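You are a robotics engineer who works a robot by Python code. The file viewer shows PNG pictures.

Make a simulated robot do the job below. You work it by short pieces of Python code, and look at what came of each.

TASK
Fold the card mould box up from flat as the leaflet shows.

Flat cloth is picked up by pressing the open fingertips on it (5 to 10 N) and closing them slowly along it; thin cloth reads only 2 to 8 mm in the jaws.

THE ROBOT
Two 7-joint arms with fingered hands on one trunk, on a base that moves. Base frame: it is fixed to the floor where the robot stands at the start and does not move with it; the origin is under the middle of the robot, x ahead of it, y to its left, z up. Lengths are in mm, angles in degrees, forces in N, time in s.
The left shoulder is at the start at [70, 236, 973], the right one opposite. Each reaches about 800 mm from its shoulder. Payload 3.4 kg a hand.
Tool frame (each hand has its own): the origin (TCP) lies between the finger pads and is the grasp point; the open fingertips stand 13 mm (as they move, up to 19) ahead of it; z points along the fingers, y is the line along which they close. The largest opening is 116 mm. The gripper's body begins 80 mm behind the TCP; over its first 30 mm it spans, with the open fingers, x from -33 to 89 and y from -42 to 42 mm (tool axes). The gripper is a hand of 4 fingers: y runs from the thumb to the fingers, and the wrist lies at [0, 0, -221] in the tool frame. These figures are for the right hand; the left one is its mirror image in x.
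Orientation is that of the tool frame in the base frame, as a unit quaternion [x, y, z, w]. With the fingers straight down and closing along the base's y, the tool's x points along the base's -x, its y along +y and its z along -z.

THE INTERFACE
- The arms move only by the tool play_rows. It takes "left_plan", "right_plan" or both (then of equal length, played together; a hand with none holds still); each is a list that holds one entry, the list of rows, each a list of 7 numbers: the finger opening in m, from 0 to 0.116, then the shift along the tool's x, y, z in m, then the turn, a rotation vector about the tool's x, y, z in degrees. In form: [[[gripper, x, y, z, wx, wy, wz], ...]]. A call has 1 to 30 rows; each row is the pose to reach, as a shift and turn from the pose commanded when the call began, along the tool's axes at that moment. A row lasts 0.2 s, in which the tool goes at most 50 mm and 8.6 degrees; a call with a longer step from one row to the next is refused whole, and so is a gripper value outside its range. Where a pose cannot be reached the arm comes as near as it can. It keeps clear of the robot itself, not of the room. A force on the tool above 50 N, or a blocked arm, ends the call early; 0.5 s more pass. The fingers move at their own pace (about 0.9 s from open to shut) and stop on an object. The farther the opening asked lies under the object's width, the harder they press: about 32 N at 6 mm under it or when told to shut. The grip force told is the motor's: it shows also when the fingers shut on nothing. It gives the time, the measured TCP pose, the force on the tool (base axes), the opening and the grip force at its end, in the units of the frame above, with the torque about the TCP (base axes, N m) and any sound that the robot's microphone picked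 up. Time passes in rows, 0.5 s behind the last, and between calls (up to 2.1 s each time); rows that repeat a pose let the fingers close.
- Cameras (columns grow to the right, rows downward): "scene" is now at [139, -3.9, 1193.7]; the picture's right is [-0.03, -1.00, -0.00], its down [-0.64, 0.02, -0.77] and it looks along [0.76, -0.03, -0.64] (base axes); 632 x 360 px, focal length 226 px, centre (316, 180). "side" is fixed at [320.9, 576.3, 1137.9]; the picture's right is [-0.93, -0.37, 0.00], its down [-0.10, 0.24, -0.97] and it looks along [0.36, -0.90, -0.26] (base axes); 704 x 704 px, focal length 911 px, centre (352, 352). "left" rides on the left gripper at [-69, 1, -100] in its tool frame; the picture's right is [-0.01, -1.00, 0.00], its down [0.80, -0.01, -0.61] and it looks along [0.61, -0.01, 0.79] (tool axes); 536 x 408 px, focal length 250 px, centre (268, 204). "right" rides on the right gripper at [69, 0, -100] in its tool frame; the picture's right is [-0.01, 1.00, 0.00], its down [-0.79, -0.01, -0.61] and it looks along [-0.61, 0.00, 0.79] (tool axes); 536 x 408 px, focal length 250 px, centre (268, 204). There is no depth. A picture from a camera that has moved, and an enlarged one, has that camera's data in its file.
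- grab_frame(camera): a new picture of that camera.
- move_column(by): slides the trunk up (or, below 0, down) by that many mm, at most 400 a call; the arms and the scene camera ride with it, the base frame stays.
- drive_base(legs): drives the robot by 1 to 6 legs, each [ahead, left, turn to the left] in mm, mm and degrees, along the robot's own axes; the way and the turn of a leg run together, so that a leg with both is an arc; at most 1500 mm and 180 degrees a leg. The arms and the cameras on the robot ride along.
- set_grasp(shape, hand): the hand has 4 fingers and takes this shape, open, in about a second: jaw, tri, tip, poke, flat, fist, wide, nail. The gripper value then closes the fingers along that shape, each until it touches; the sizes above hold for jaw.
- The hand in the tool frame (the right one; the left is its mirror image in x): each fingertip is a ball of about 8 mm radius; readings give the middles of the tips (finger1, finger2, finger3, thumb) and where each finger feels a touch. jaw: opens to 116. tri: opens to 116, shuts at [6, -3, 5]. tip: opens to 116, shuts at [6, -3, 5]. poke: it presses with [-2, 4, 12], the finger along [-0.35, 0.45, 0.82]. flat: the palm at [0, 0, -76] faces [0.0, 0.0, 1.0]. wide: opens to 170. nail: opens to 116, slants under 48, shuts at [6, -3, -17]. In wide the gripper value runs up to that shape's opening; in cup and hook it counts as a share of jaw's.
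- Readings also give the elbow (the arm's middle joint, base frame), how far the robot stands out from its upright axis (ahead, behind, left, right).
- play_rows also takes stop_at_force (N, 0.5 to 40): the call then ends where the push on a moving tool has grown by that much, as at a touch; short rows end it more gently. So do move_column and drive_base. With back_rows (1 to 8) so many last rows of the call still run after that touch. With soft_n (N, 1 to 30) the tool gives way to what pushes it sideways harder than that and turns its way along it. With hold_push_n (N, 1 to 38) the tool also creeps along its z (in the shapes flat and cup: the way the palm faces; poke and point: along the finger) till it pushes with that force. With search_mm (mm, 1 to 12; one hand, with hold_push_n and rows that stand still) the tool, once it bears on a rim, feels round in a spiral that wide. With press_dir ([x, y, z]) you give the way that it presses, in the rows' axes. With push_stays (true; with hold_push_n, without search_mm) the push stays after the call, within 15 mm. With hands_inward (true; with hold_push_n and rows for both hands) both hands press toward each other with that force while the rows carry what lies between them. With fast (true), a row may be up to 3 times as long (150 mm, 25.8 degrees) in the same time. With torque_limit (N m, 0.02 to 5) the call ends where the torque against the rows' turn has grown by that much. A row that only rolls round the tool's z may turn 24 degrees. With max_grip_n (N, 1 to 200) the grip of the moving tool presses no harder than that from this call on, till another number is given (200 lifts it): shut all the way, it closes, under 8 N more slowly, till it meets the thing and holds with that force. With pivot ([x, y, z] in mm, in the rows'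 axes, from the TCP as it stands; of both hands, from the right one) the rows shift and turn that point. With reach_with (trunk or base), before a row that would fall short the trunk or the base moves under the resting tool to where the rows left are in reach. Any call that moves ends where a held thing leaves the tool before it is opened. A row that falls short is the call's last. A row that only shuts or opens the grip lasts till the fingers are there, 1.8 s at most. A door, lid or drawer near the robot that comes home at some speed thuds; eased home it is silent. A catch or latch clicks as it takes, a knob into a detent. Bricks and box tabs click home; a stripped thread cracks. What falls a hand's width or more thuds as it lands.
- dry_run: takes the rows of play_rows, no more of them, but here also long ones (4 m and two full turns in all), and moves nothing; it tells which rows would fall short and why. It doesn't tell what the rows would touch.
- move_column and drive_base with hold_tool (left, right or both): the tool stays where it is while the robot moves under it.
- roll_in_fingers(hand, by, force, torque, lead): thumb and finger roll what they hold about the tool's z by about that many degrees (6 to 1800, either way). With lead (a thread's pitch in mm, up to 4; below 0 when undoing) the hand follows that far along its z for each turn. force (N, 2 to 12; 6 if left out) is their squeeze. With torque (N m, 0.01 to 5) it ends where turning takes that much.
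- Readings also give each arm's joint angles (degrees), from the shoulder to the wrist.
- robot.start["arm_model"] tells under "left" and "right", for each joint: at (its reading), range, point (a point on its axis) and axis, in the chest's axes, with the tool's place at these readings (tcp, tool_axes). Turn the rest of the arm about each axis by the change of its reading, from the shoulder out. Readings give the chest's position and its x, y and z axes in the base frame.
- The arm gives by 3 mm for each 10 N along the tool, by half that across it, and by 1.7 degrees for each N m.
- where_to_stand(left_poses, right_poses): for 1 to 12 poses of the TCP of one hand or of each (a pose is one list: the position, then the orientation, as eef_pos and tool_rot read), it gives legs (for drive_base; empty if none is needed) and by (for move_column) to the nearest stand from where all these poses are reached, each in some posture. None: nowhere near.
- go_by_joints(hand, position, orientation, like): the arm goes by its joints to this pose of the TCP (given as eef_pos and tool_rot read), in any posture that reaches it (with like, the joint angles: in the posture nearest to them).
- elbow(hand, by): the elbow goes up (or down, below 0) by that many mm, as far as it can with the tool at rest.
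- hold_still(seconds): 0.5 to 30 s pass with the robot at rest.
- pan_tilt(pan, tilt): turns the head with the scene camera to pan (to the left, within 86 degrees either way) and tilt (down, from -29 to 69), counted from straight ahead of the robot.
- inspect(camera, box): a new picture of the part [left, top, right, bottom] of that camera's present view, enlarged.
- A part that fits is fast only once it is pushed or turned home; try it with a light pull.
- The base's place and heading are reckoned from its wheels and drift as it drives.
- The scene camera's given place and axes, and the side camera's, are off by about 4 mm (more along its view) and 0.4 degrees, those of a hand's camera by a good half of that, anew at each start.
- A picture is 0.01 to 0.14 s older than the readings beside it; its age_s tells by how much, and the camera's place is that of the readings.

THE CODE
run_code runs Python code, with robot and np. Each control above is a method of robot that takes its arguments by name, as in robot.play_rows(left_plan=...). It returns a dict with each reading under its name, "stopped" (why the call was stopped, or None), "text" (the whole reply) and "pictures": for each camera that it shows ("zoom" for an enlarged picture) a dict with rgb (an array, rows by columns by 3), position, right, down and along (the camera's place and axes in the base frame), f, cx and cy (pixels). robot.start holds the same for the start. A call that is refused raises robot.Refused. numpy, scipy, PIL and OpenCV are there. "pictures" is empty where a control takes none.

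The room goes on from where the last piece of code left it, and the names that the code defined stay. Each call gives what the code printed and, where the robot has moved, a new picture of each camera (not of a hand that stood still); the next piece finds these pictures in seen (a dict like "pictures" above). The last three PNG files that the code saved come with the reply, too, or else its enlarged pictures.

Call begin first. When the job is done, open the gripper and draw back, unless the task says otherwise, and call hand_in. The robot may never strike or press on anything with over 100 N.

Request:
begin()

```text
The code runs in /workdir/runs/start0.
time_s: 0.0
left_eef_pos: [469.4, 87.7, 1107.8]
left_tool_rot: [0.001, 1.0, 0.001, 0.0]
left_ft_force: [-0.7, 0.5, 0.3]
left_wrist_torque: [-0.01, 0.02, 0.01]
left_opening: 115.9
left_grip_force: 0.2
left_shape: jaw
left_fingertips: [[-19.1, 66.2, 4.5], [18.7, 67.0, 4.6], [20.0, -65.4, 4.6], [-18.9, -65.6, 5.2]]
left_joint angles: [141.8, 6.8, -113.3, 46.1, -42.1, 115.1, -50.6]
left_elbow: [250.2, 240.1, 1180.2]
right_eef_pos: [389.8, -255.7, 1020.4]
right_tool_rot: [-0.001, 1.0, 0.0, 0.0]
right_ft_force: [0.4, 0.2, -0.1]
right_wrist_torque: [0.0, 0.03, 0.05]
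right_opening: 115.9
right_grip_force: 0.1
right_shape: jaw
right_fingertips: [[18.5, 66.2, 5.1], [-18.8, 65.8, 5.0], [-19.0, -66.5, 5.3], [19.3, -65.8, 4.7]]
right_joint angles: [136.3, 55.4, -97.3, 99.6, -57.4, 115.2, 140.0]
right_elbow: [196.8, -444.7, 1100.7]
trunk travel left (down, up): [-480.0, 460.0]
robot x, y, heading: [0.9, -0.4, -0.0]
stands out: [565.0, 263.0, 318.0, 514.0]
chest position: [2.9, -1.5, 972.9]
chest axes: [[1.0, 0.0, -0.0025], [0.0, 1.0, 0.0009], [0.0025, -0.0009, 1.0]]
head pan, tilt: [-1.9, 39.9]
at 0 s; pictures: scene, right, left, side
```

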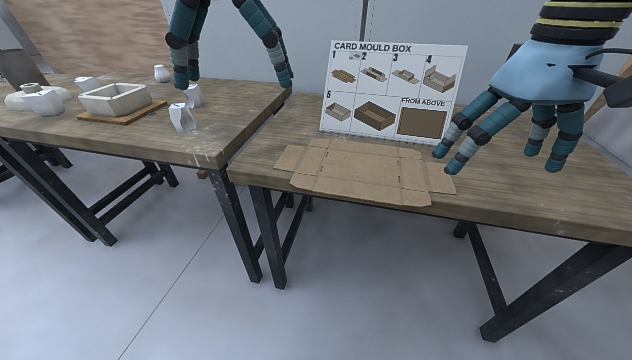

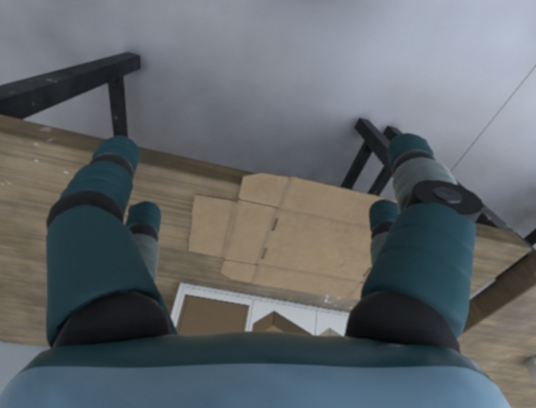

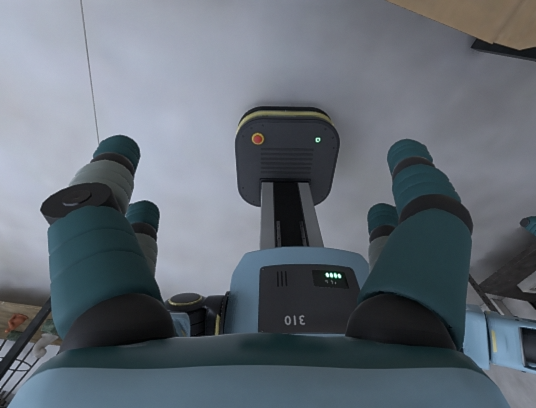

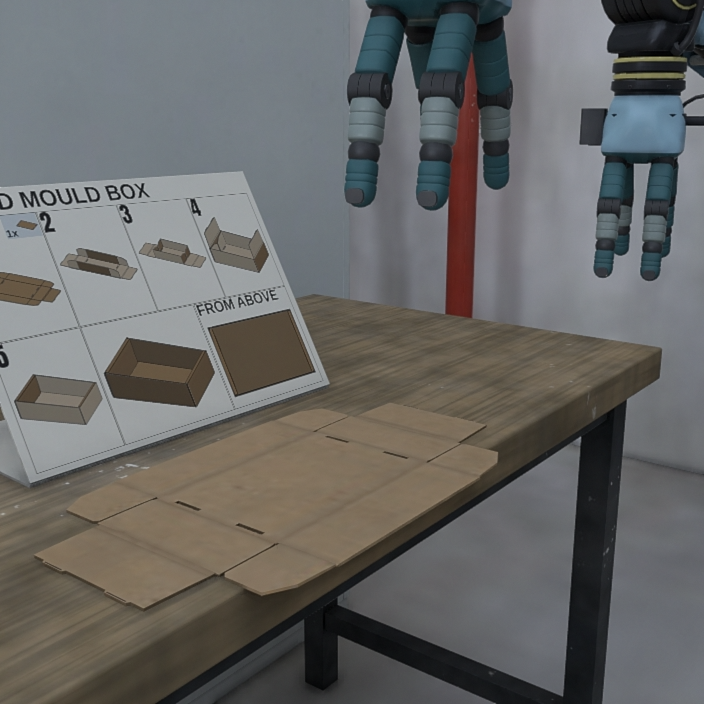

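```python
r=robot.inspect(camera="scene",box=[310,30,480,150])
r=robot.inspect(camera="side",box=[0,160,340,500])
r=robot.inspect(camera="scene",box=[260,120,480,220])
print(robot.start.keys())
print(robot.start["arm_model"])
```

```text
dict_keys(['stopped', 'text', 'time_s', 'left_eef_pos', 'left_tool_rot', 'left_ft_force', 'left_wrist_torque', 'left_opening', 'left_grip_force', 'left_shape', 'left_fingertips', 'left_joint angles', 'left_elbow', 'right_eef_pos', 'right_tool_rot', 'right_ft_force', 'right_wrist_torque', 'right_opening', 'right_grip_force', 'right_shape', 'right_fingertips', 'right_joint angles', 'right_elbow', 'trunk travel left (down, up)', 'robot x, y, heading', 'stands out', 'chest position', 'chest axes', 'head pan, tilt', 'pictures', 'arm_model'])
{'left': {'at': [141.76, 6.82, -113.3, 46.11, -42.12, 115.1, -50.6], 'range': [[-66.0, 170.0], [-23.0, 147.0], [-147.0, 147.0], [2.0, 144.0], [-164.0, 164.0], [-115.0, 115.0], [-172.0, 172.0]], 'point': [[67.6, 170.1, 0.1], [67.6, 237.0, 0.1], [117.8, 246.8, 64.2], [246.0, 243.5, 209.2], [318.8, 208.3, 270.1], [462.8, 89.7, 358.5], [463.1, 89.7, 303.5]], 'axis': [[0.0, -1.0, 0.0009], [-0.787, 0.0005, 0.617], [-0.6126, -0.1195, -0.7813], [0.6938, 0.3922, -0.604], [-0.6975, 0.5745, -0.4282], [0.6348, 0.7727, 0.0027], [-0.0052, 0.0007, 1.0]], 'slides': [False, False, False, False, False, False, False], 'tcp': [463.9, 89.5, 137.0], 'tool_axes': [[-1.0, 0.0001, -0.0052], [0.0001, 1.0, -0.0007], [0.0052, -0.0007, -1.0]]}, 'right': {'at': [136.25, 55.39, -97.25, 99.59, -57.4, 115.23, 139.96], 'range': [[-66.0, 170.0], [-23.0, 147.0], [-147.0, 147.0], [2.0, 144.0], [-164.0, 164.0], [-115.0, 115.0], [-172.0, 172.0]], 'point': [[67.6, -168.3, 0.4], [67.6, -235.2, 0.5], [99.7, -302.7, 34.3], [193.5, -444.1, 127.6],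 [264.0, -397.3, 183.2], [383.7, -254.3, 271.5], [383.9, -254.3, 216.5]], 'axis': [[0.0, -1.0, 0.0009], [0.7241, -0.0006, -0.6897], [0.3917, -0.8227, 0.412], [-0.6467, 0.0724, 0.7593], [0.5801, 0.6931, 0.4279], [-0.7657, 0.6432, -0.0038], [0.0041, -0.001, -1.0]], 'slides': [False, False, False, False, False, False, False], 'tcp': [384.6, -254.5, 50.1], 'tool_axes': [[-1.0, -0.0001, -0.0041], [-0.0001, 1.0, -0.001], [0.0041, -0.001, -1.0]]}}
at 0 s; pictures: 002_zoom.png, 003_zoom.png, 004_zoom.png
```

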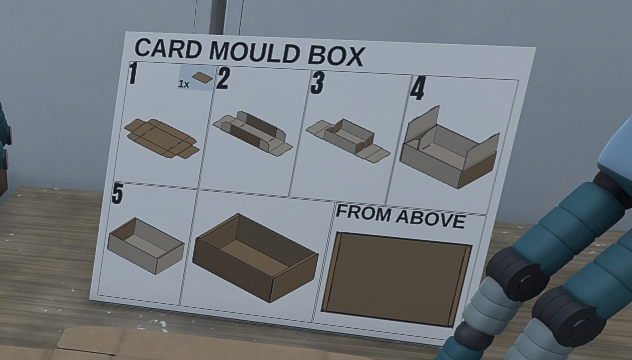

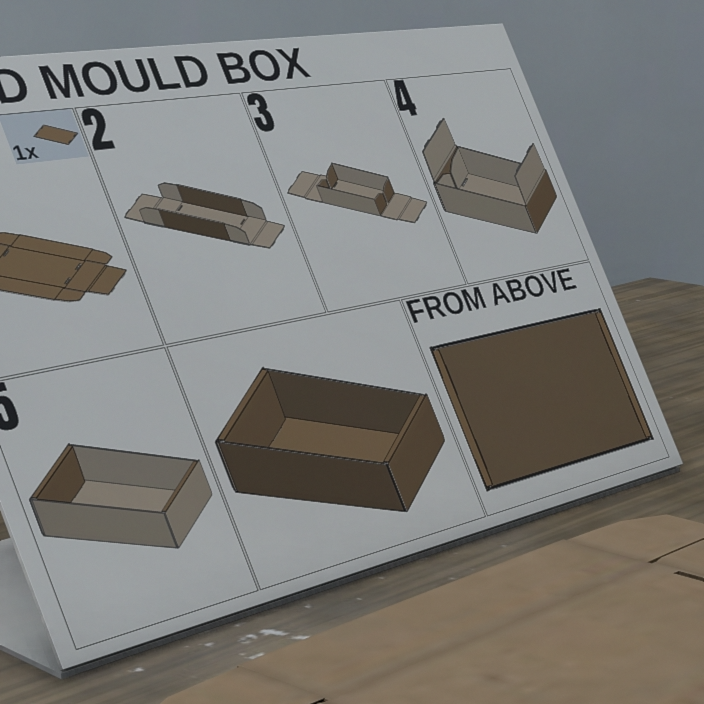

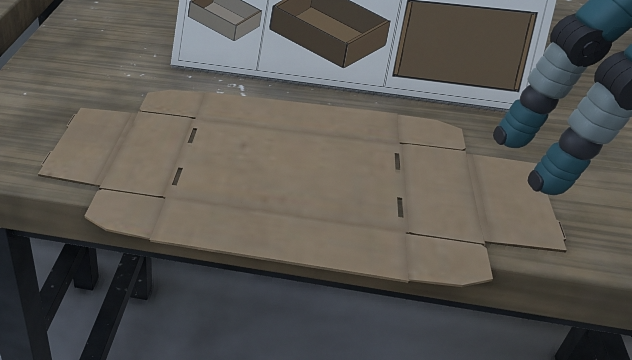

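```python
r=robot.inspect(camera="side",box=[50,210,220,300])
r=robot.inspect(camera="side",box=[180,190,300,310])
r=robot.inspect(camera="side",box=[0,380,520,640])
```

```text
at 0 s; pictures: 005_zoom.png, 006_zoom.png, 007_zoom.png
```

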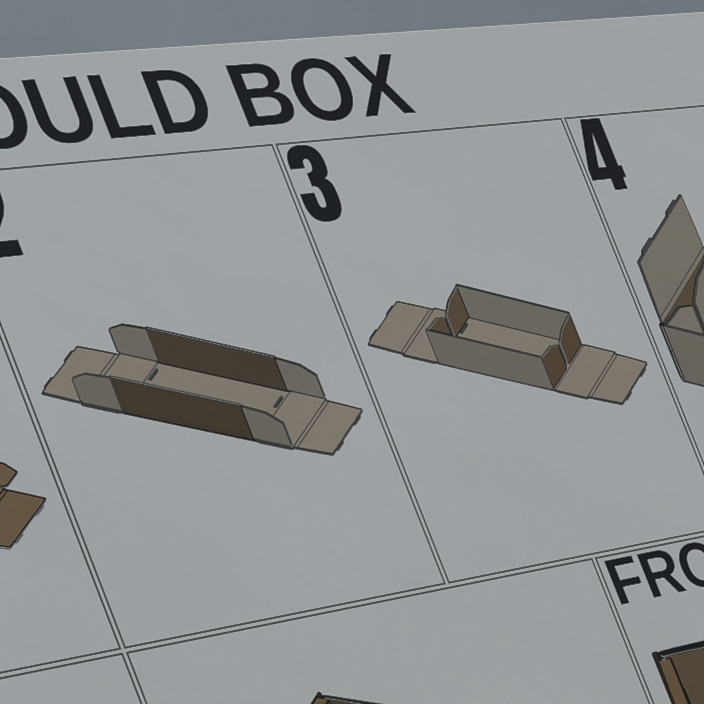

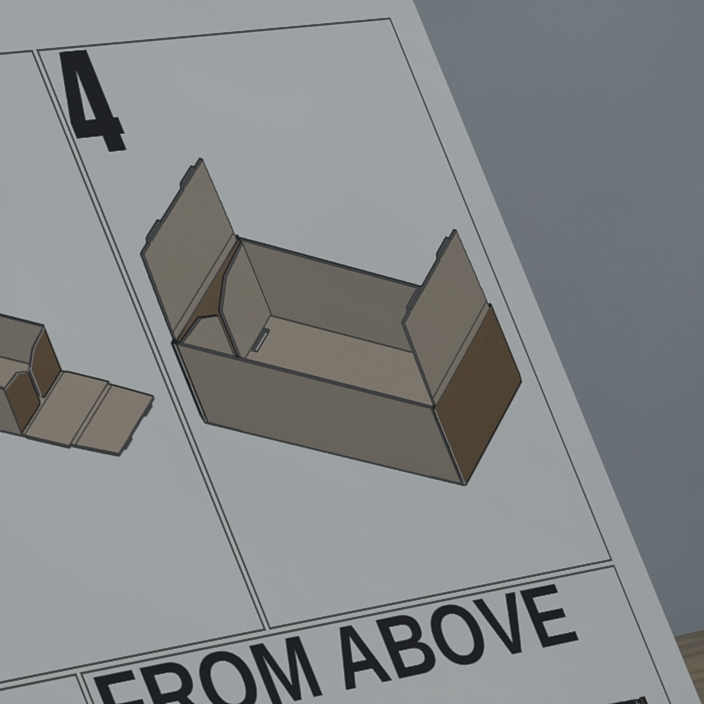

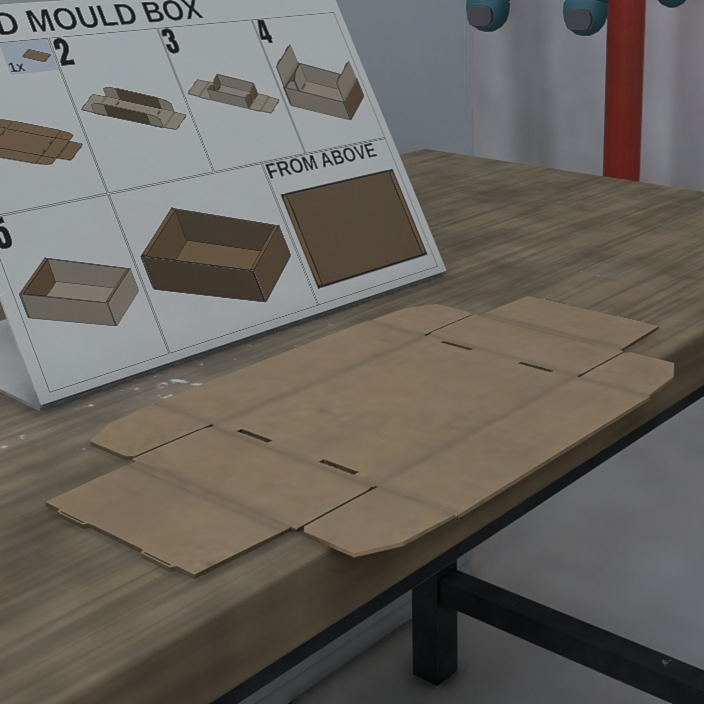

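```python
import numpy as np, cv2
from PIL import Image, ImageDraw
from scipy.spatial.transform import Rotation as R
np.set_printoptions(precision=1,suppress=True,linewidth=150)
def zoom(cam,box):
    return robot.inspect(camera=cam,box=box)["pictures"]["zoom"]
def ray(p,u,v):
    d=np.array(p["along"],float)+np.array(p["right"],float)*(u-p["cx"])/p["f"]+np.array(p["down"],float)*(v-p["cy"])/p["f"]
    return np.array(p["position"],float),d/np.linalg.norm(d)
def onz(p,u,v,z):
    o,d=ray(p,u,v); return o+d*(z-o[2])/d[2]
def proj(p,X):
    d=np.array(X,float)-np.array(p["position"],float)
    z=d@np.array(p["along"]);return np.array([p["cx"]+p["f"]*(d@np.array(p["right"]))/z,p["cy"]+p["f"]*(d@np.array(p["down"]))/z])
def tri(*obs):
    A=np.zeros((3,3));b=np.zeros(3);rs=[]
    for p,u,v in obs:
        o,d=ray(p,u,v);M=np.eye(3)-np.outer(d,d);A+=M;b+=M@o;rs.append((o,M))
    X=np.linalg.solve(A,b)
    return X,max(np.linalg.norm(M@(X-o)) for o,M in rs)
zs=zoom("scene",[260,120,480,220]); zd=zoom("side",[0,380,520,640])
for k in zs: 
    if k!='rgb': print(k,zs[k],zd[k])
pairs={"LflapNear":((39,175),(195,575)),"LflapFar":((80,109),(47,503)),"RflapNear":((566,250),(657,328)),
"slotLnear":((177,176),(339,466)),"slotLfar":((193,135),(254,435)),"slotRnear":((400,207),(535,367)),"slotRfar":((397,161),(457,345)),
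"baseLnear":((165,197),(376,487)),"baseLfar":((196,118),(212,425)),"baseRnear":((406,233),(579,376)),"baseRfar":((399,143),(425,335)),"wallLnear":((150,239),(457,516)),"wallRnear":((409,281),(649,397))}
for k,(a,b) in pairs.items():
    print(k,*tri((zs,*a),(zd,*b)))
```

```text
position [ 139.    -3.9 1193.7] [ 320.9  576.3 1137.9]
right [-0. -1. -0.] [-0.9 -0.4  0. ]
down [-0.6  0.  -0.8] [-0.1  0.2 -1. ]
along [ 0.8 -0.  -0.6] [ 0.4 -0.9 -0.3]
f 649.5 1232.8
cx 160.9 476.6
cy 208.7 227.4
age_s 0.119 0.107
LflapNear [667.8 101.6 799.5] 2.36971405240668
LflapFar [792.1  68.  800.2] 2.340021638884915
RflapNear [ 542.8 -375.3  796.4] 0.6508264397262327
slotLnear [658.3 -37.3 801.1] 1.803523845692613
slotLfar [732.4 -58.6 800.3] 1.7031963599676556
slotRnear [ 604.2 -246.1  799.1] 1.2347088612247377
slotRfar [ 676.1 -265.6  800.2] 1.1078928686596767
baseLnear [626.6 -24.  799.5] 1.3703195179273657
baseLfar [768.8 -64.7 798.9] 1.621527720656172
baseRnear [ 567.6 -239.9  799.5] 1.410668041982163
baseRfar [ 709.4 -278.4  799.7] 1.2071583599236664
wallLnear [567.5  -8.3 799.8] 1.5536373170769973
wallRnear [ 510.7 -224.4  797.6] 1.6474946032710005
at 0 s; pictures: 008_zoom.png, 009_zoom.png
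```

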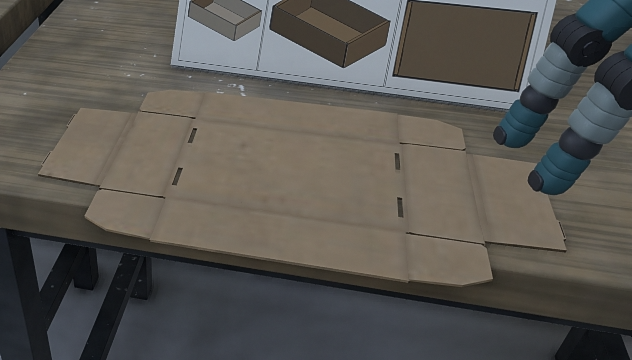

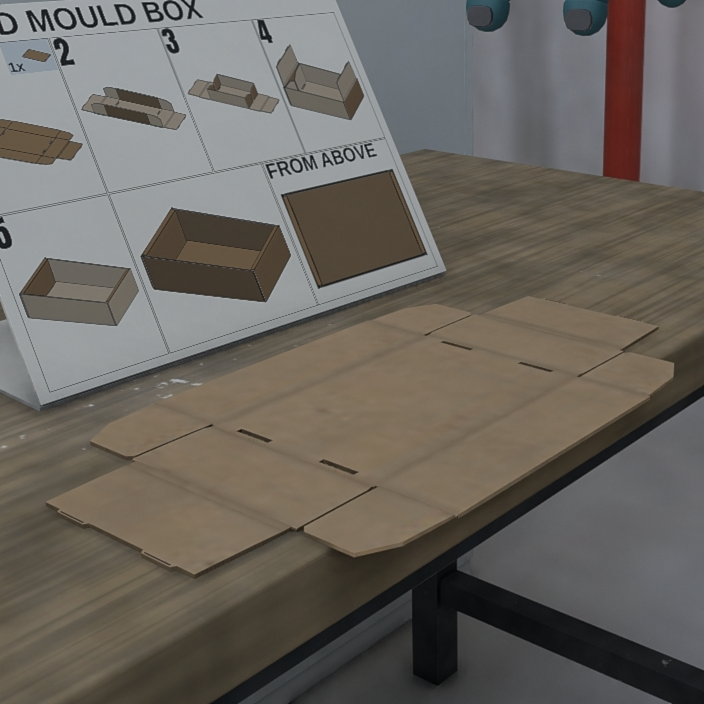

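```python
np.set_printoptions(precision=2,suppress=True,linewidth=150)
C0=np.array([668.1,-151.7]); TH=np.radians(-15.3)
def rect(p,C,th,z,ext=(-330,330,-200,260),s=2.0,name=None,grid=True):
    # picture: right = -Y (box), up = +X (box)
    ys=np.arange(ext[1],ext[0],-1/s); xs=np.arange(ext[3],ext[2],-1/s)
    Y,X=np.meshgrid(ys,xs)
    P=np.stack([C[0]+X*np.cos(th)-Y*np.sin(th),C[1]+X*np.sin(th)+Y*np.cos(th),np.full_like(X,z)],-1)-np.array(p["position"])
    zz=P@np.array(p["along"])
    u=p["cx"]+p["f"]*(P@np.array(p["right"]))/zz; v=p["cy"]+p["f"]*(P@np.array(p["down"]))/zz
    im=cv2.remap(np.ascontiguousarray(p["rgb"]).astype(np.uint8),(u-0.5).astype(np.float32),(v-0.5).astype(np.float32),cv2.INTER_CUBIC)
    im=Image.fromarray(im); d=ImageDraw.Draw(im,"RGBA")
    if grid:
        for y in range(int(np.ceil(ext[0]/50)*50),ext[1]+1,50):
            c=(ext[1]-y)*s; d.line([(c,0),(c,im.size[1])],fill=(0,255,255,50)); d.text((c+2,2),str(y),fill=(255,255,0))
        for x in range(int(np.ceil(ext[2]/50)*50),ext[3]+1,50):
            c=(ext[3]-x)*s; d.line([(0,c),(im.size[0],c)],fill=(0,255,255,50)); d.text((2,c+2),str(x),fill=(255,255,0))
    if name: im.save(name)
    return im
rect(zs,C0,TH,799.5,name="a.png"); rect(zd,C0,TH,799.5,name="b.png")
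```

```text
at 0 s; pictures: a.png, b.png
```

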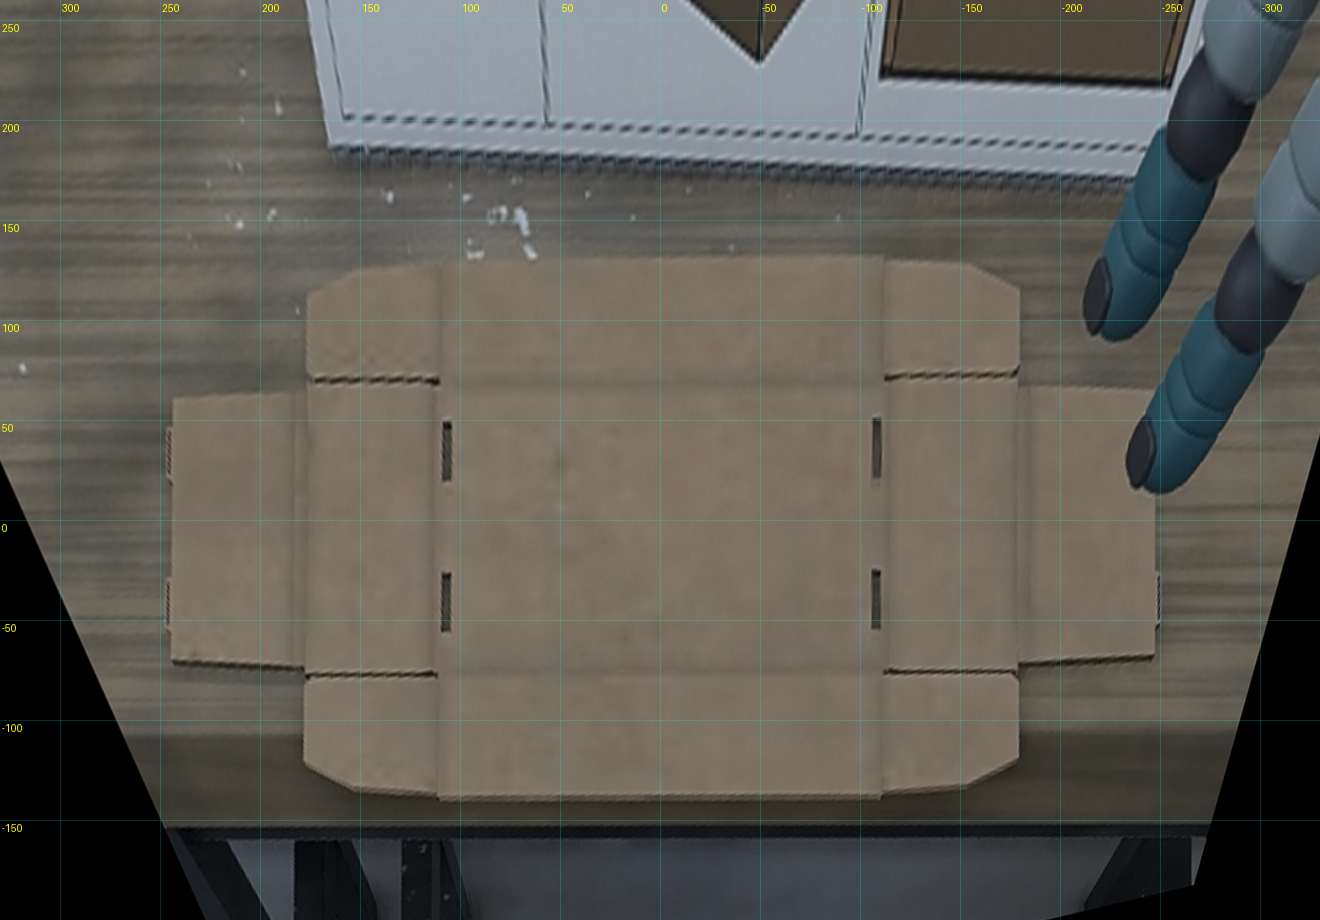

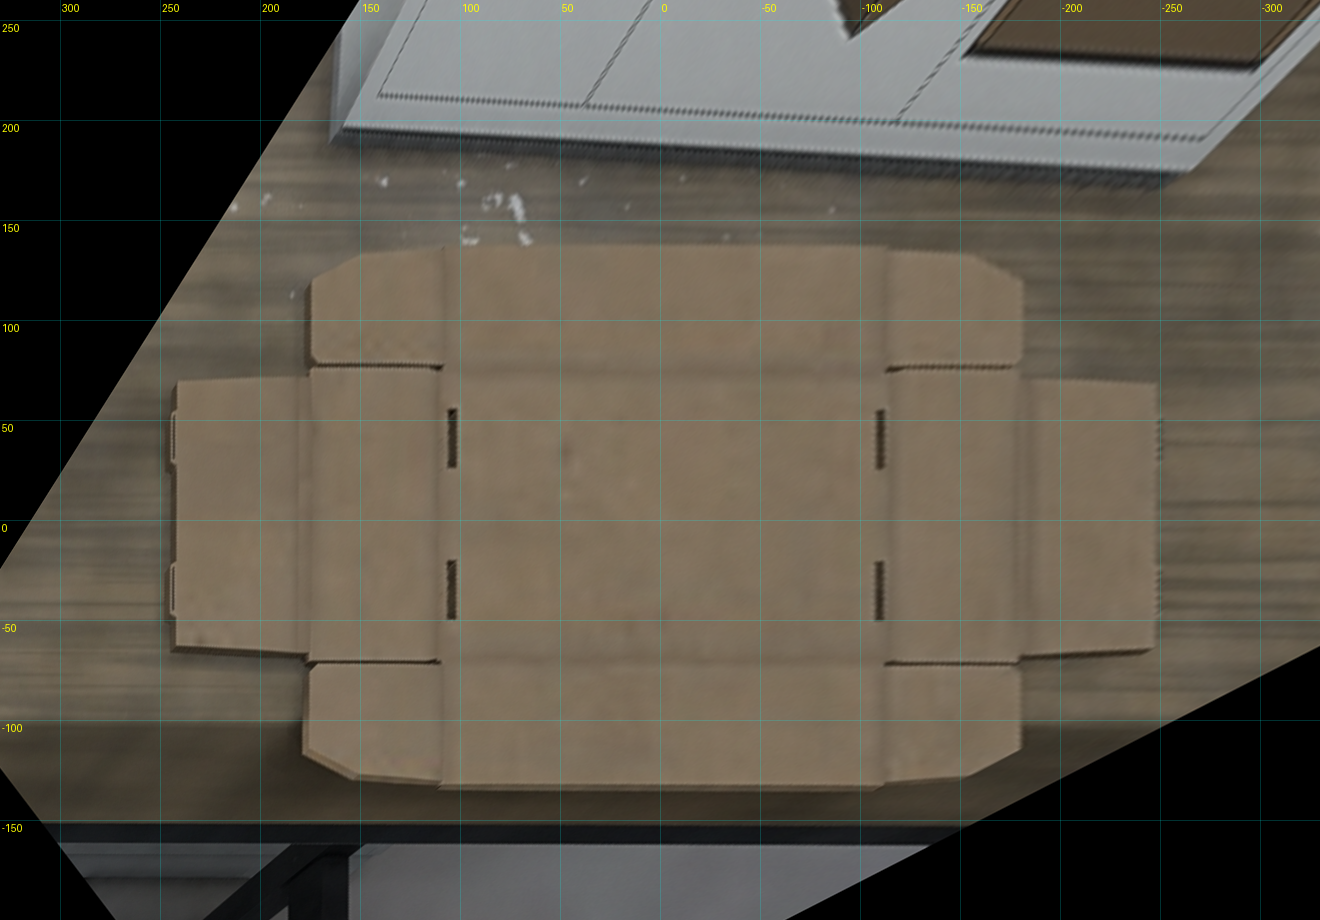

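```python
def toB(P,C=None,th=None):
    C=C0 if C is None else C; th=TH if th is None else th
    d=np.array(P[:2])-C; return np.array([d[0]*np.cos(th)+d[1]*np.sin(th),-d[0]*np.sin(th)+d[1]*np.cos(th),P[2]])
ps=robot.start["pictures"]["scene"]; pd=robot.start["pictures"]["side"]
for n,(u,v,z) in {"leg1":(279,289,0),"leg2":(254,282,0),"leg3":(487,340,0),"tcornerL":(226,168,797),"tfarL":(292,92,797),"ncorner":(218,160,797)}.items():
    P=onz(ps,u,v,z); print(n,P,toB(P))
for n,(u,v,z) in {"tcornerR":(661,348,797),"tfarR":(315,294,797)}.items():
    P=onz(pd,u,v,z); print(n,P,toB(P))
P,e=tri((ps,467,45),(pd,243,172)); print("leaflet top right",P,toB(P),e)
print(robot.start["text"][:100])
zoom("scene",[130,60,370,300]);
```

```text
leg1 [681.16 171.92   0.  ] [-72.8 315.6   0. ]
leg2 [722.72 308.72   0.  ] [-68.81 458.51   0.  ]
leg3 [ 424.78 -774.15    0.  ] [ -70.45 -664.6     0.  ]
tcornerL [673.35 240.54 797.  ] [-98.44 379.72 797.  ]
tfarL [1306.92   79.04  797.  ] [555.3  391.13 797.  ]
ncorner [714.99 275.86 797.  ] [-67.59 424.78 797.  ]
tcornerR [ 384.7 -816.3  797. ] [ -97.98 -715.82  797.  ]
tfarR [ 1034.47 -1003.5    797.  ] [ 578.15 -724.94  797.  ]
leaflet top right [ 898.53 -480.06 1064.94] [ 308.91 -255.92 1064.94] 2.253304930626898
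time_s: 0.0
left_eef_pos: [469.4, 87.7, 1107.8]
left_tool_rot: [0.001, 1.0, 0.001, 0.0]
left_ft_forc
at 0 s; pictures: 010_zoom.png
```

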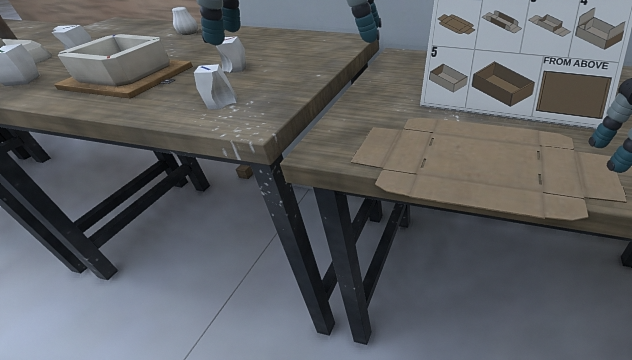

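```python
r=robot.move_column(by=150)
r=robot.drive_base(legs=[[0,0,-15.3],[213,30,0]])
print(r["text"])
r=robot.pan_tilt(pan=0,tilt=58)
```

```text
time_s: 5.8
left_eef_pos: [691.6, -64.3, 1258.2]
left_tool_rot: [0.129, 0.992, 0.001, 0.0]
left_ft_force: [-0.6, 0.0, 0.1]
left_wrist_torque: [0.02, 0.02, 0.01]
left_opening: 115.9
left_grip_force: 0.1
left_shape: jaw
left_fingertips: [[-19.1, 66.2, 4.5], [18.7, 67.0, 4.6], [20.0, -65.4, 4.6], [-18.9, -65.6, 5.2]]
left_joint angles: [141.9, 6.7, -113.5, 45.9, -41.9, 115.2, -50.7]
left_elbow: [519.6, 141.5, 1328.4]
right_eef_pos: [525.4, -373.9, 1170.8]
right_tool_rot: [0.129, 0.992, 0.001, -0.001]
right_ft_force: [-0.5, -0.4, -0.9]
right_wrist_torque: [0.02, -0.04, -0.02]
right_opening: 115.9
right_grip_force: 0.1
right_shape: jaw
right_fingertips: [[18.5, 66.2, 5.1], [-18.8, 65.8, 5.0], [-19.0, -66.5, 5.3], [19.3, -65.8, 4.7]]
right_joint angles: [136.3, 55.4, -97.3, 99.6, -57.3, 115.2, 140.0]
right_elbow: [291.4, -507.7, 1249.6]
trunk travel left (down, up): [-629.0, 311.0]
robot x, y, heading: [219.3, -26.6, -14.9]
stands out: [564.0, 263.0, 317.0, 514.0]
chest position: [217.1, -27.9, 1122.9]
chest axes: [[0.9662, -0.2577, -0.0019], [0.2577, 0.9662, 0.001], [0.0016, -0.0014, 1.0]]
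head pan, tilt: [-1.9, 39.9]
at 7 s; pictures: scene, right, left, side
```

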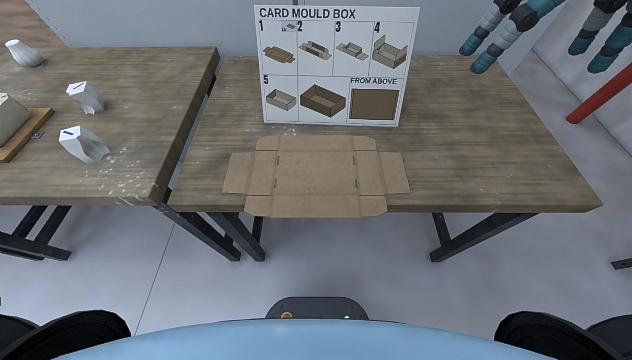

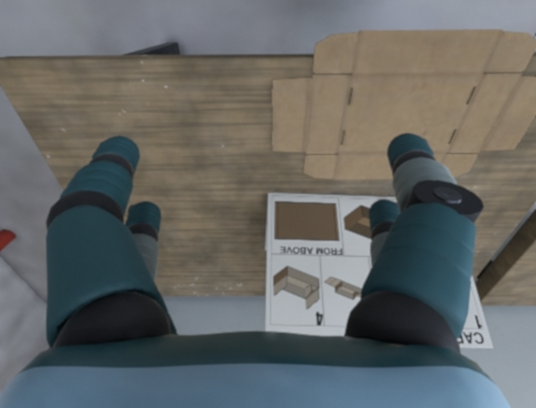

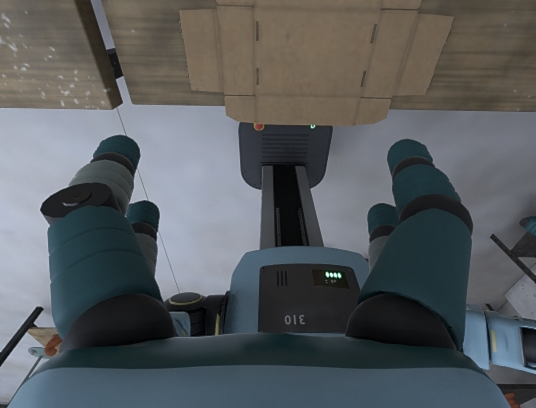

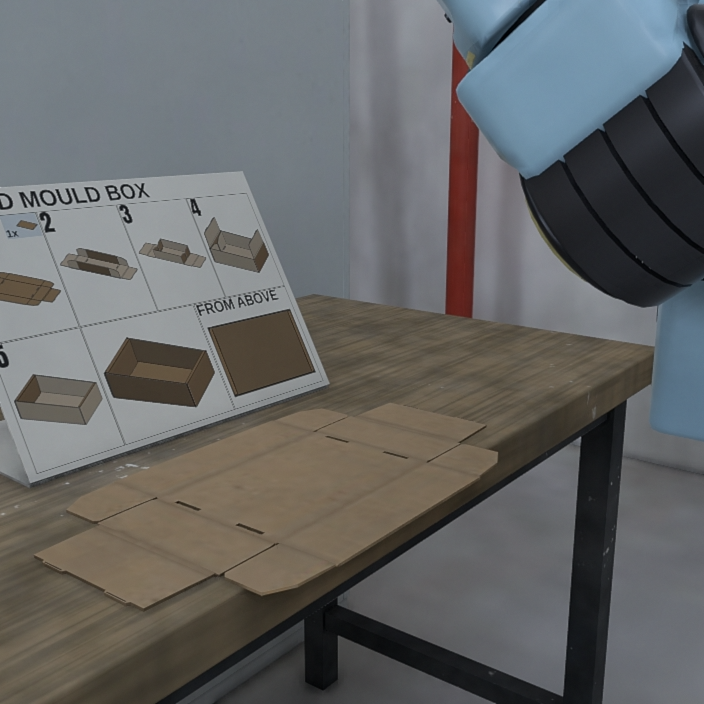

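```python
zs=zoom("scene",[205,115,425,235])
zl=zoom("left",[170,0,470,160]); zr=zoom("right",[260,10,536,200])
a=rect(zs,C0,TH,799.5,ext=(-280,280,-160,200),name="a.png"); b=rect(zl,C0,TH,799.5,ext=(-280,280,-160,200),name="b.png"); c=rect(zr,C0,TH,799.5,ext=(-280,280,-160,200),name="c.png")
print(zs["position"],zs["along"])
```

```text
[ 334.2  -59.3 1318.6] [ 0.51 -0.13 -0.85]
at 7 s; pictures: a.png, b.png, c.png
```

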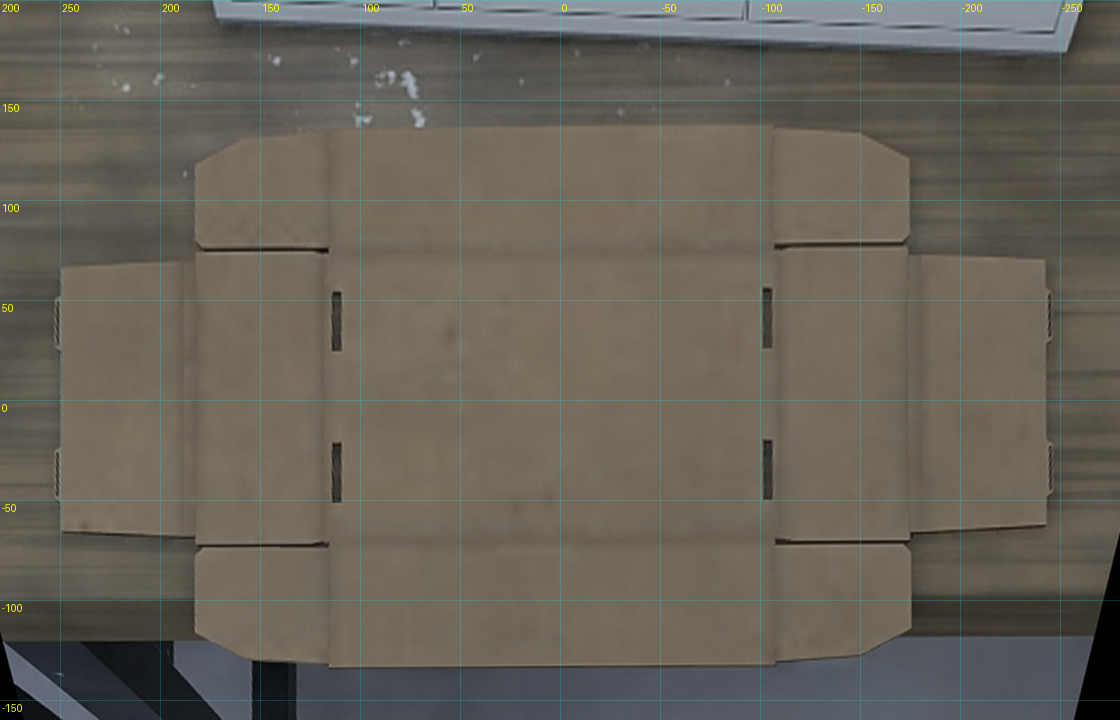

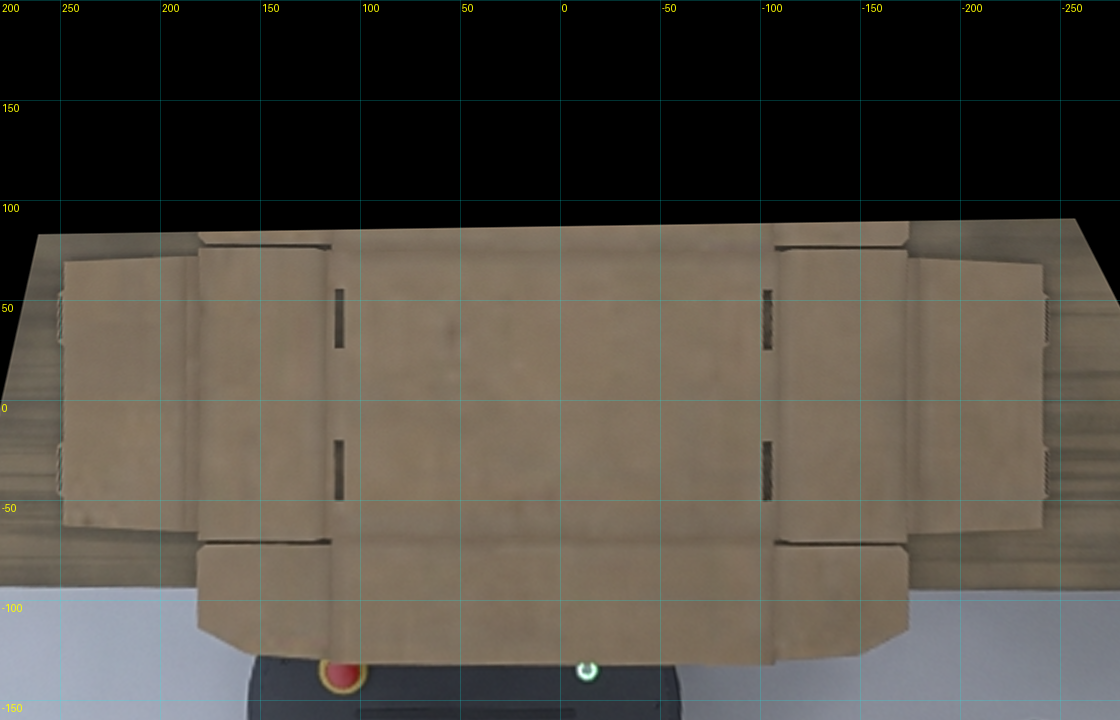

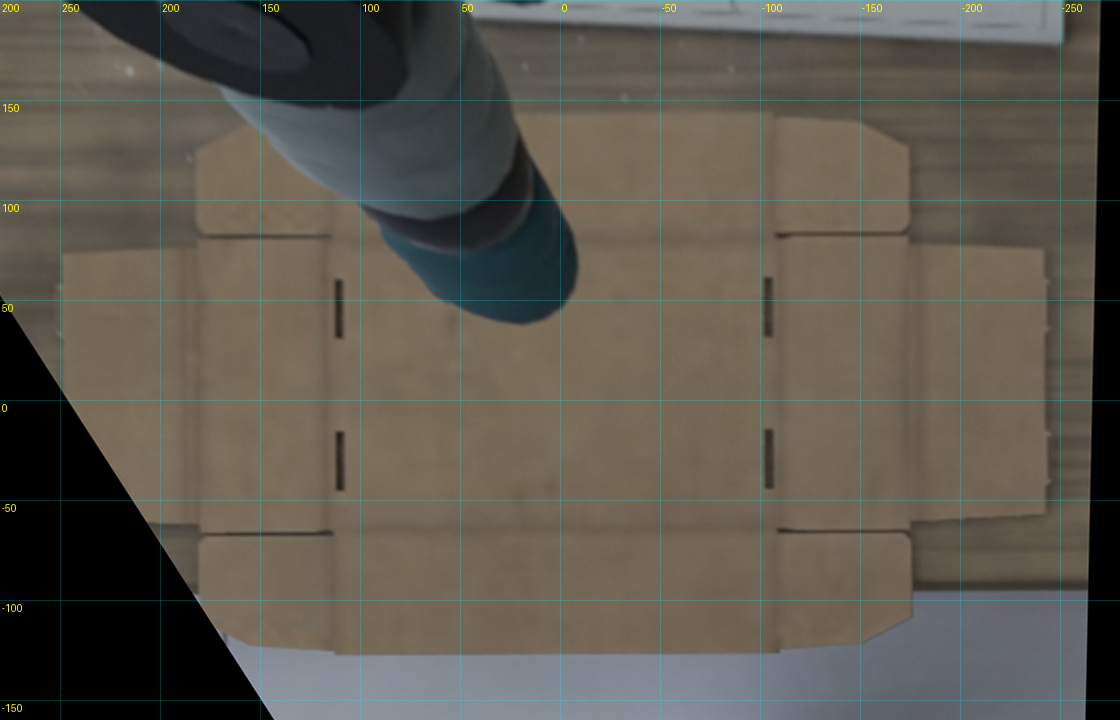

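```python
Rz=lambda a:R.from_euler('z',a,degrees=True)
Rx=lambda a:R.from_euler('x',a,degrees=True)
Ry=lambda a:R.from_euler('y',a,degrees=True)
WO=np.array([*(C0+Rz(-15.3).apply([3,3.8,0])[:2]),799.5]); WT=-15.15
def w2b(p): return WO+Rz(WT).apply(np.array(p,float))
def b2w(p): return Rz(-WT).apply(np.array(p,float)-WO)
def ori(z,y):
    z=np.array(z,float);z/=np.linalg.norm(z);y=np.array(y,float);y-=z*(y@z);y/=np.linalg.norm(y)
    return R.from_matrix(np.column_stack([np.cross(y,z),y,z]))
DOWN=ori([0,0,-1],[0,1,0])
S={}; CMD={}; G={'left':116,'right':116}
def upd(r):
    for k,v in r.items():
        if k not in('pictures',): S[k]=v
    return r
def meas(h): return b2w(S[h+'_eef_pos']),Rz(-WT)*R.from_quat(S[h+'_tool_rot'])
def force(h): return Rz(-WT).apply(S[h+'_ft_force'])
def tips(h):
    p,q=meas(h); return p+q.apply(np.array(S[h+'_fingertips']))
def sync(*hs):
    for h in hs or ('left','right'): CMD[h]=meas(h)
def st(*hs):
    for h in hs or ('left','right'):
        p,q=meas(h); m=q.as_matrix()
        print(h,'p',p.round(1),'z',m[:,2].round(2),'y',m[:,1].round(2),'F',force(h).round(1),'open',S[h+'_opening'],'grip',S[h+'_grip_force'],'J',np.round(S[h+'_joint angles']).astype(int).tolist())
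def mkrow(base,p,q,g):
    p0,q0=base
    return [float(g)/1000,*map(float,q0.inv().apply(np.array(p,float)-p0)/1000),*map(float,(q0.inv()*q).as_rotvec(degrees=True))]
def interp(a,b,t):
    return a[0]+(b[0]-a[0])*t, a[1]*R.from_rotvec((a[1].inv()*b[1]).as_rotvec()*t), a[2]+(b[2]-a[2])*t
def expand(plans,step,ang):
    hs=list(plans); n=max(len(plans[h]) for h in hs)
    cur={h:(CMD[h][0],CMD[h][1],G[h]) for h in hs}; out={h:[] for h in hs}
    for i in range(n):
        tg={};k=1
        for h in hs:
            w=plans[h][min(i,len(plans[h])-1)]; w=list(w)+[None]*(3-len(w))
            t=(cur[h][0] if w[0] is None else np.array(w[0],float),cur[h][1] if w[1] is None else w[1],cur[h][2] if w[2] is None else w[2]); tg[h]=t
            k=max(k,int(np.ceil(np.linalg.norm(t[0]-cur[h][0])/step-1e-6)),int(np.ceil(np.degrees((cur[h][1].inv()*t[1]).magnitude())/ang-1e-6)))
        for h in hs:
            out[h]+=[interp(cur[h],tg[h],(j+1)/k) for j in range(k)]; cur[h]=tg[h]
    return out
def mv(left=None,right=None,step=30,ang=7,hold=0,quiet=False,**kw):
    plans={h:p for h,p in(('left',left),('right',right)) if p is not None}
    rows=expand(plans,step,ang)
    for h in rows: rows[h]+=[rows[h][-1]]*hold
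    n=len(next(iter(rows.values())))
    for i in range(0,n,30):
        a={h+'_plan':[[mkrow(CMD[h],*w) for w in rows[h][i:i+30]]] for h in rows}
        r=upd(robot.play_rows(**a,**kw))
        for h in rows:
            w=rows[h][min(i+29,n-1)]; G[h]=w[2]; CMD[h]=(w[0],w[1])
        extra=[l for l in r['text'].split('\n') if any(s in l.lower() for s in('short','sound','click','touch','stop','thud','crack','slid'))]
        if extra and not quiet: print('  >>',' | '.join(extra))
        if r['stopped'] or 'hold_push_n' in kw or 'soft_n' in kw:
            sync(*rows)
            if r['stopped']: print('STOPPED',r['stopped']); break
        for h in rows:
            e=np.linalg.norm(meas(h)[0]-CMD[h][0])
            if e>8: print('!! lag',h,e)
    if not quiet: st(*rows)
    return r
def dry(h,wps):
    rows=[mkrow(CMD[h],w[0],w[1],50) for w in wps]
    r=robot.dry_run(**{h+'_plan':[rows]}); print(r['text'])
def gj(h,p,q,like=None):
    kw={} if like is None else {'like':list(map(float,like))}
    r=upd(robot.go_by_joints(hand=h,position=w2b(p).tolist(),orientation=(Rz(WT)*q).as_quat().tolist(),**kw)); sync(h); st(h)
    if r['stopped']: print('STOPPED',r['stopped'])
    return r
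def shape(h,s):
    r=upd(robot.set_grasp(shape=s,hand=h)); G[h]=170 if s=='wide' else 116; return r
def top(name="top.png",z=0,p=None,ext=(-280,280,-170,200),s=2.0):
    if p is None: p=zoom("scene",[195,105,435,240])
    return rect(p,WO[:2],np.radians(WT),WO[2]+z,ext=ext,name=name,s=s)
upd(r); sync(); st()
dry('right',[([0,-100,150],DOWN),([0,-100,20],DOWN),([140,-50,15],DOWN)])
dry('left',[([0,100,150],DOWN),([0,60,15],DOWN),([140,50,15],DOWN)])
```

```text
left p [ -3.8  87.8 458.6] z [-0.  0. -1.] y [-0.01  1.    0.  ] F [ 0.5  0.3 -1.4] open 115.9 grip 0.1 J [142, 7, -114, 46, -42, 115, -51]
right p [ -80.5 -255.4  371.9] z [-0.  0. -1.] y [-0.01  1.    0.  ] F [0.2 0.6 0.4] open 115.9 grip 0.0 J [136, 55, -97, 100, -57, 115, 140]
every row is in reach
right fingertips at the last pose, as now bent (base frame): [[792.0, -165.0, 809.0], [828.0, -175.0, 809.0], [794.0, -302.0, 809.0], [757.0, -292.0, 809.0]]
every row is in reach
left fingertips at the last pose, as now bent (base frame): [[856.0, -78.0, 810.0], [820.0, -68.0, 810.0], [785.0, -195.0, 810.0], [822.0, -206.0, 810.0]]
at 7 s; pictures: scene, side
```

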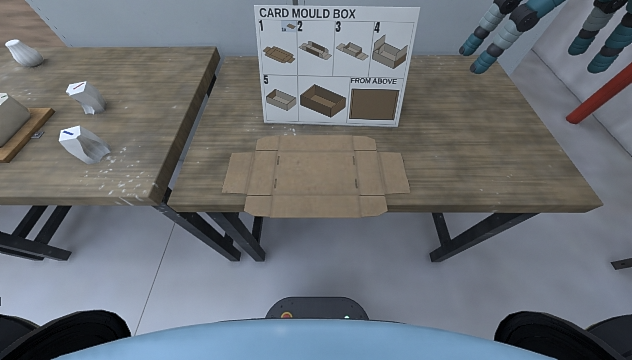

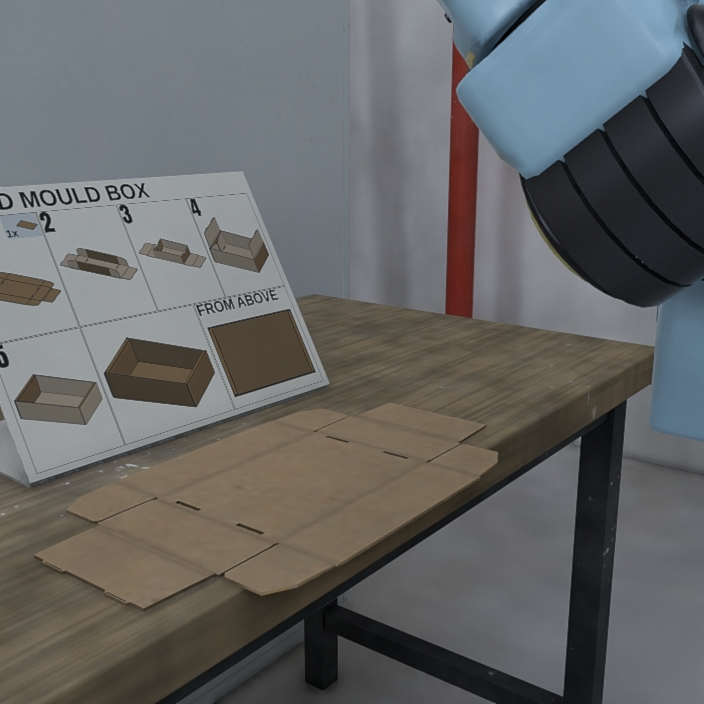

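```python
q=ori([0,0,-1],[0.8,0.6,0])
mv(right=[([-40,-150,200],DOWN),([-20,-50,100],q)])
def zat(cam,P,half,pic=None):
    p=pic or robot.grab_frame(camera=cam)["pictures"][cam]
    u,v=proj(p,w2b(P)); H,Wd=p["rgb"].shape[:2]
    hx=half; hy=half*H/Wd
    u=min(max(u,hx),Wd-hx); v=min(max(v,hy),H-hy)
    return zoom(cam,[int(u-hx),int(v-hy),int(u+hx),int(v+hy)])
ims=[]
for s,g in(('jaw',20),('nail',48),('nail',30),('nail',5),('poke',116),('tip',0)):
    if S['right_shape']!=s: shape('right',s)
    mv(right=[(None,None,g)],hold=4,quiet=True)
    print(s,g,S['right_opening'],S['right_fingertips'])
    ims.append(Image.fromarray(zat("side",[-20,-50,135],100)["rgb"]).resize((480,480)))
def sheet(ims,n,name):
    w,h=ims[0].size; m=(len(ims)+n-1)//n; o=Image.new("RGB",(w*n,h*m))
    for i,im in enumerate(ims): o.paste(im.resize((w,h)),((i%n)*w,(i//n)*h))
    o.save(name)
sheet(ims,3,"shapes.png")
```

```text
>> right hand out of reach, approached as far as the arm can: row 13 (row 13: joint 3, 7 at its end (1 is at the shoulder); short by 7.0 mm and 3.0 degrees)
!! lag right 40.343478477308174
right p [-25.  -77.3 129.3] z [-0.01 -0.   -1.  ] y [ 0.6  0.8 -0. ] F [-0.1 -0.   0. ] open 115.9 grip 0.0 J [142, 6, -146, 102, -31, 51, 173]
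!! lag right 40.34114816169439
jaw 20 20.5 [[19.6, 17.0, 4.9], [-19.0, 19.0, 3.8], [-18.8, -18.0, 3.5], [18.7, -18.5, 5.2]]
!! lag right 40.34114816169439
nail 48 48.4 [[19.4, 29.4, -13.2], [-19.0, 29.2, -12.9], [-18.9, -29.2, -13.6], [18.4, -29.1, -12.5]]
!! lag right 40.34114816169439
nail 30 29.6 [[18.8, 22.9, -17.0], [-18.5, 23.6, -16.9], [-18.4, -23.5, -17.1], [19.7, -22.8, -16.8]]
!! lag right 40.34114816169439
nail 5 5.3 [[19.5, 10.9, -16.9], [-18.8, 11.0, -17.1], [-18.7, -9.4, -16.7], [19.3, -9.7, -16.1]]
!! lag right 40.34114816169439
poke 116 0.2 [[19.3, 13.0, -21.9], [-19.1, 12.8, -21.0], [-19.3, -12.8, -22.0], [2.2, 0.4, 6.1]]
!! lag right 40.34114816169439
tip 0 0.1 [[19.4, 7.6, 4.4], [-18.4, 6.2, 3.1], [-19.0, -2.3, 4.3], [18.9, -2.2, 2.9]]
at 29 s; pictures: scene, right, side, shapes.png
```

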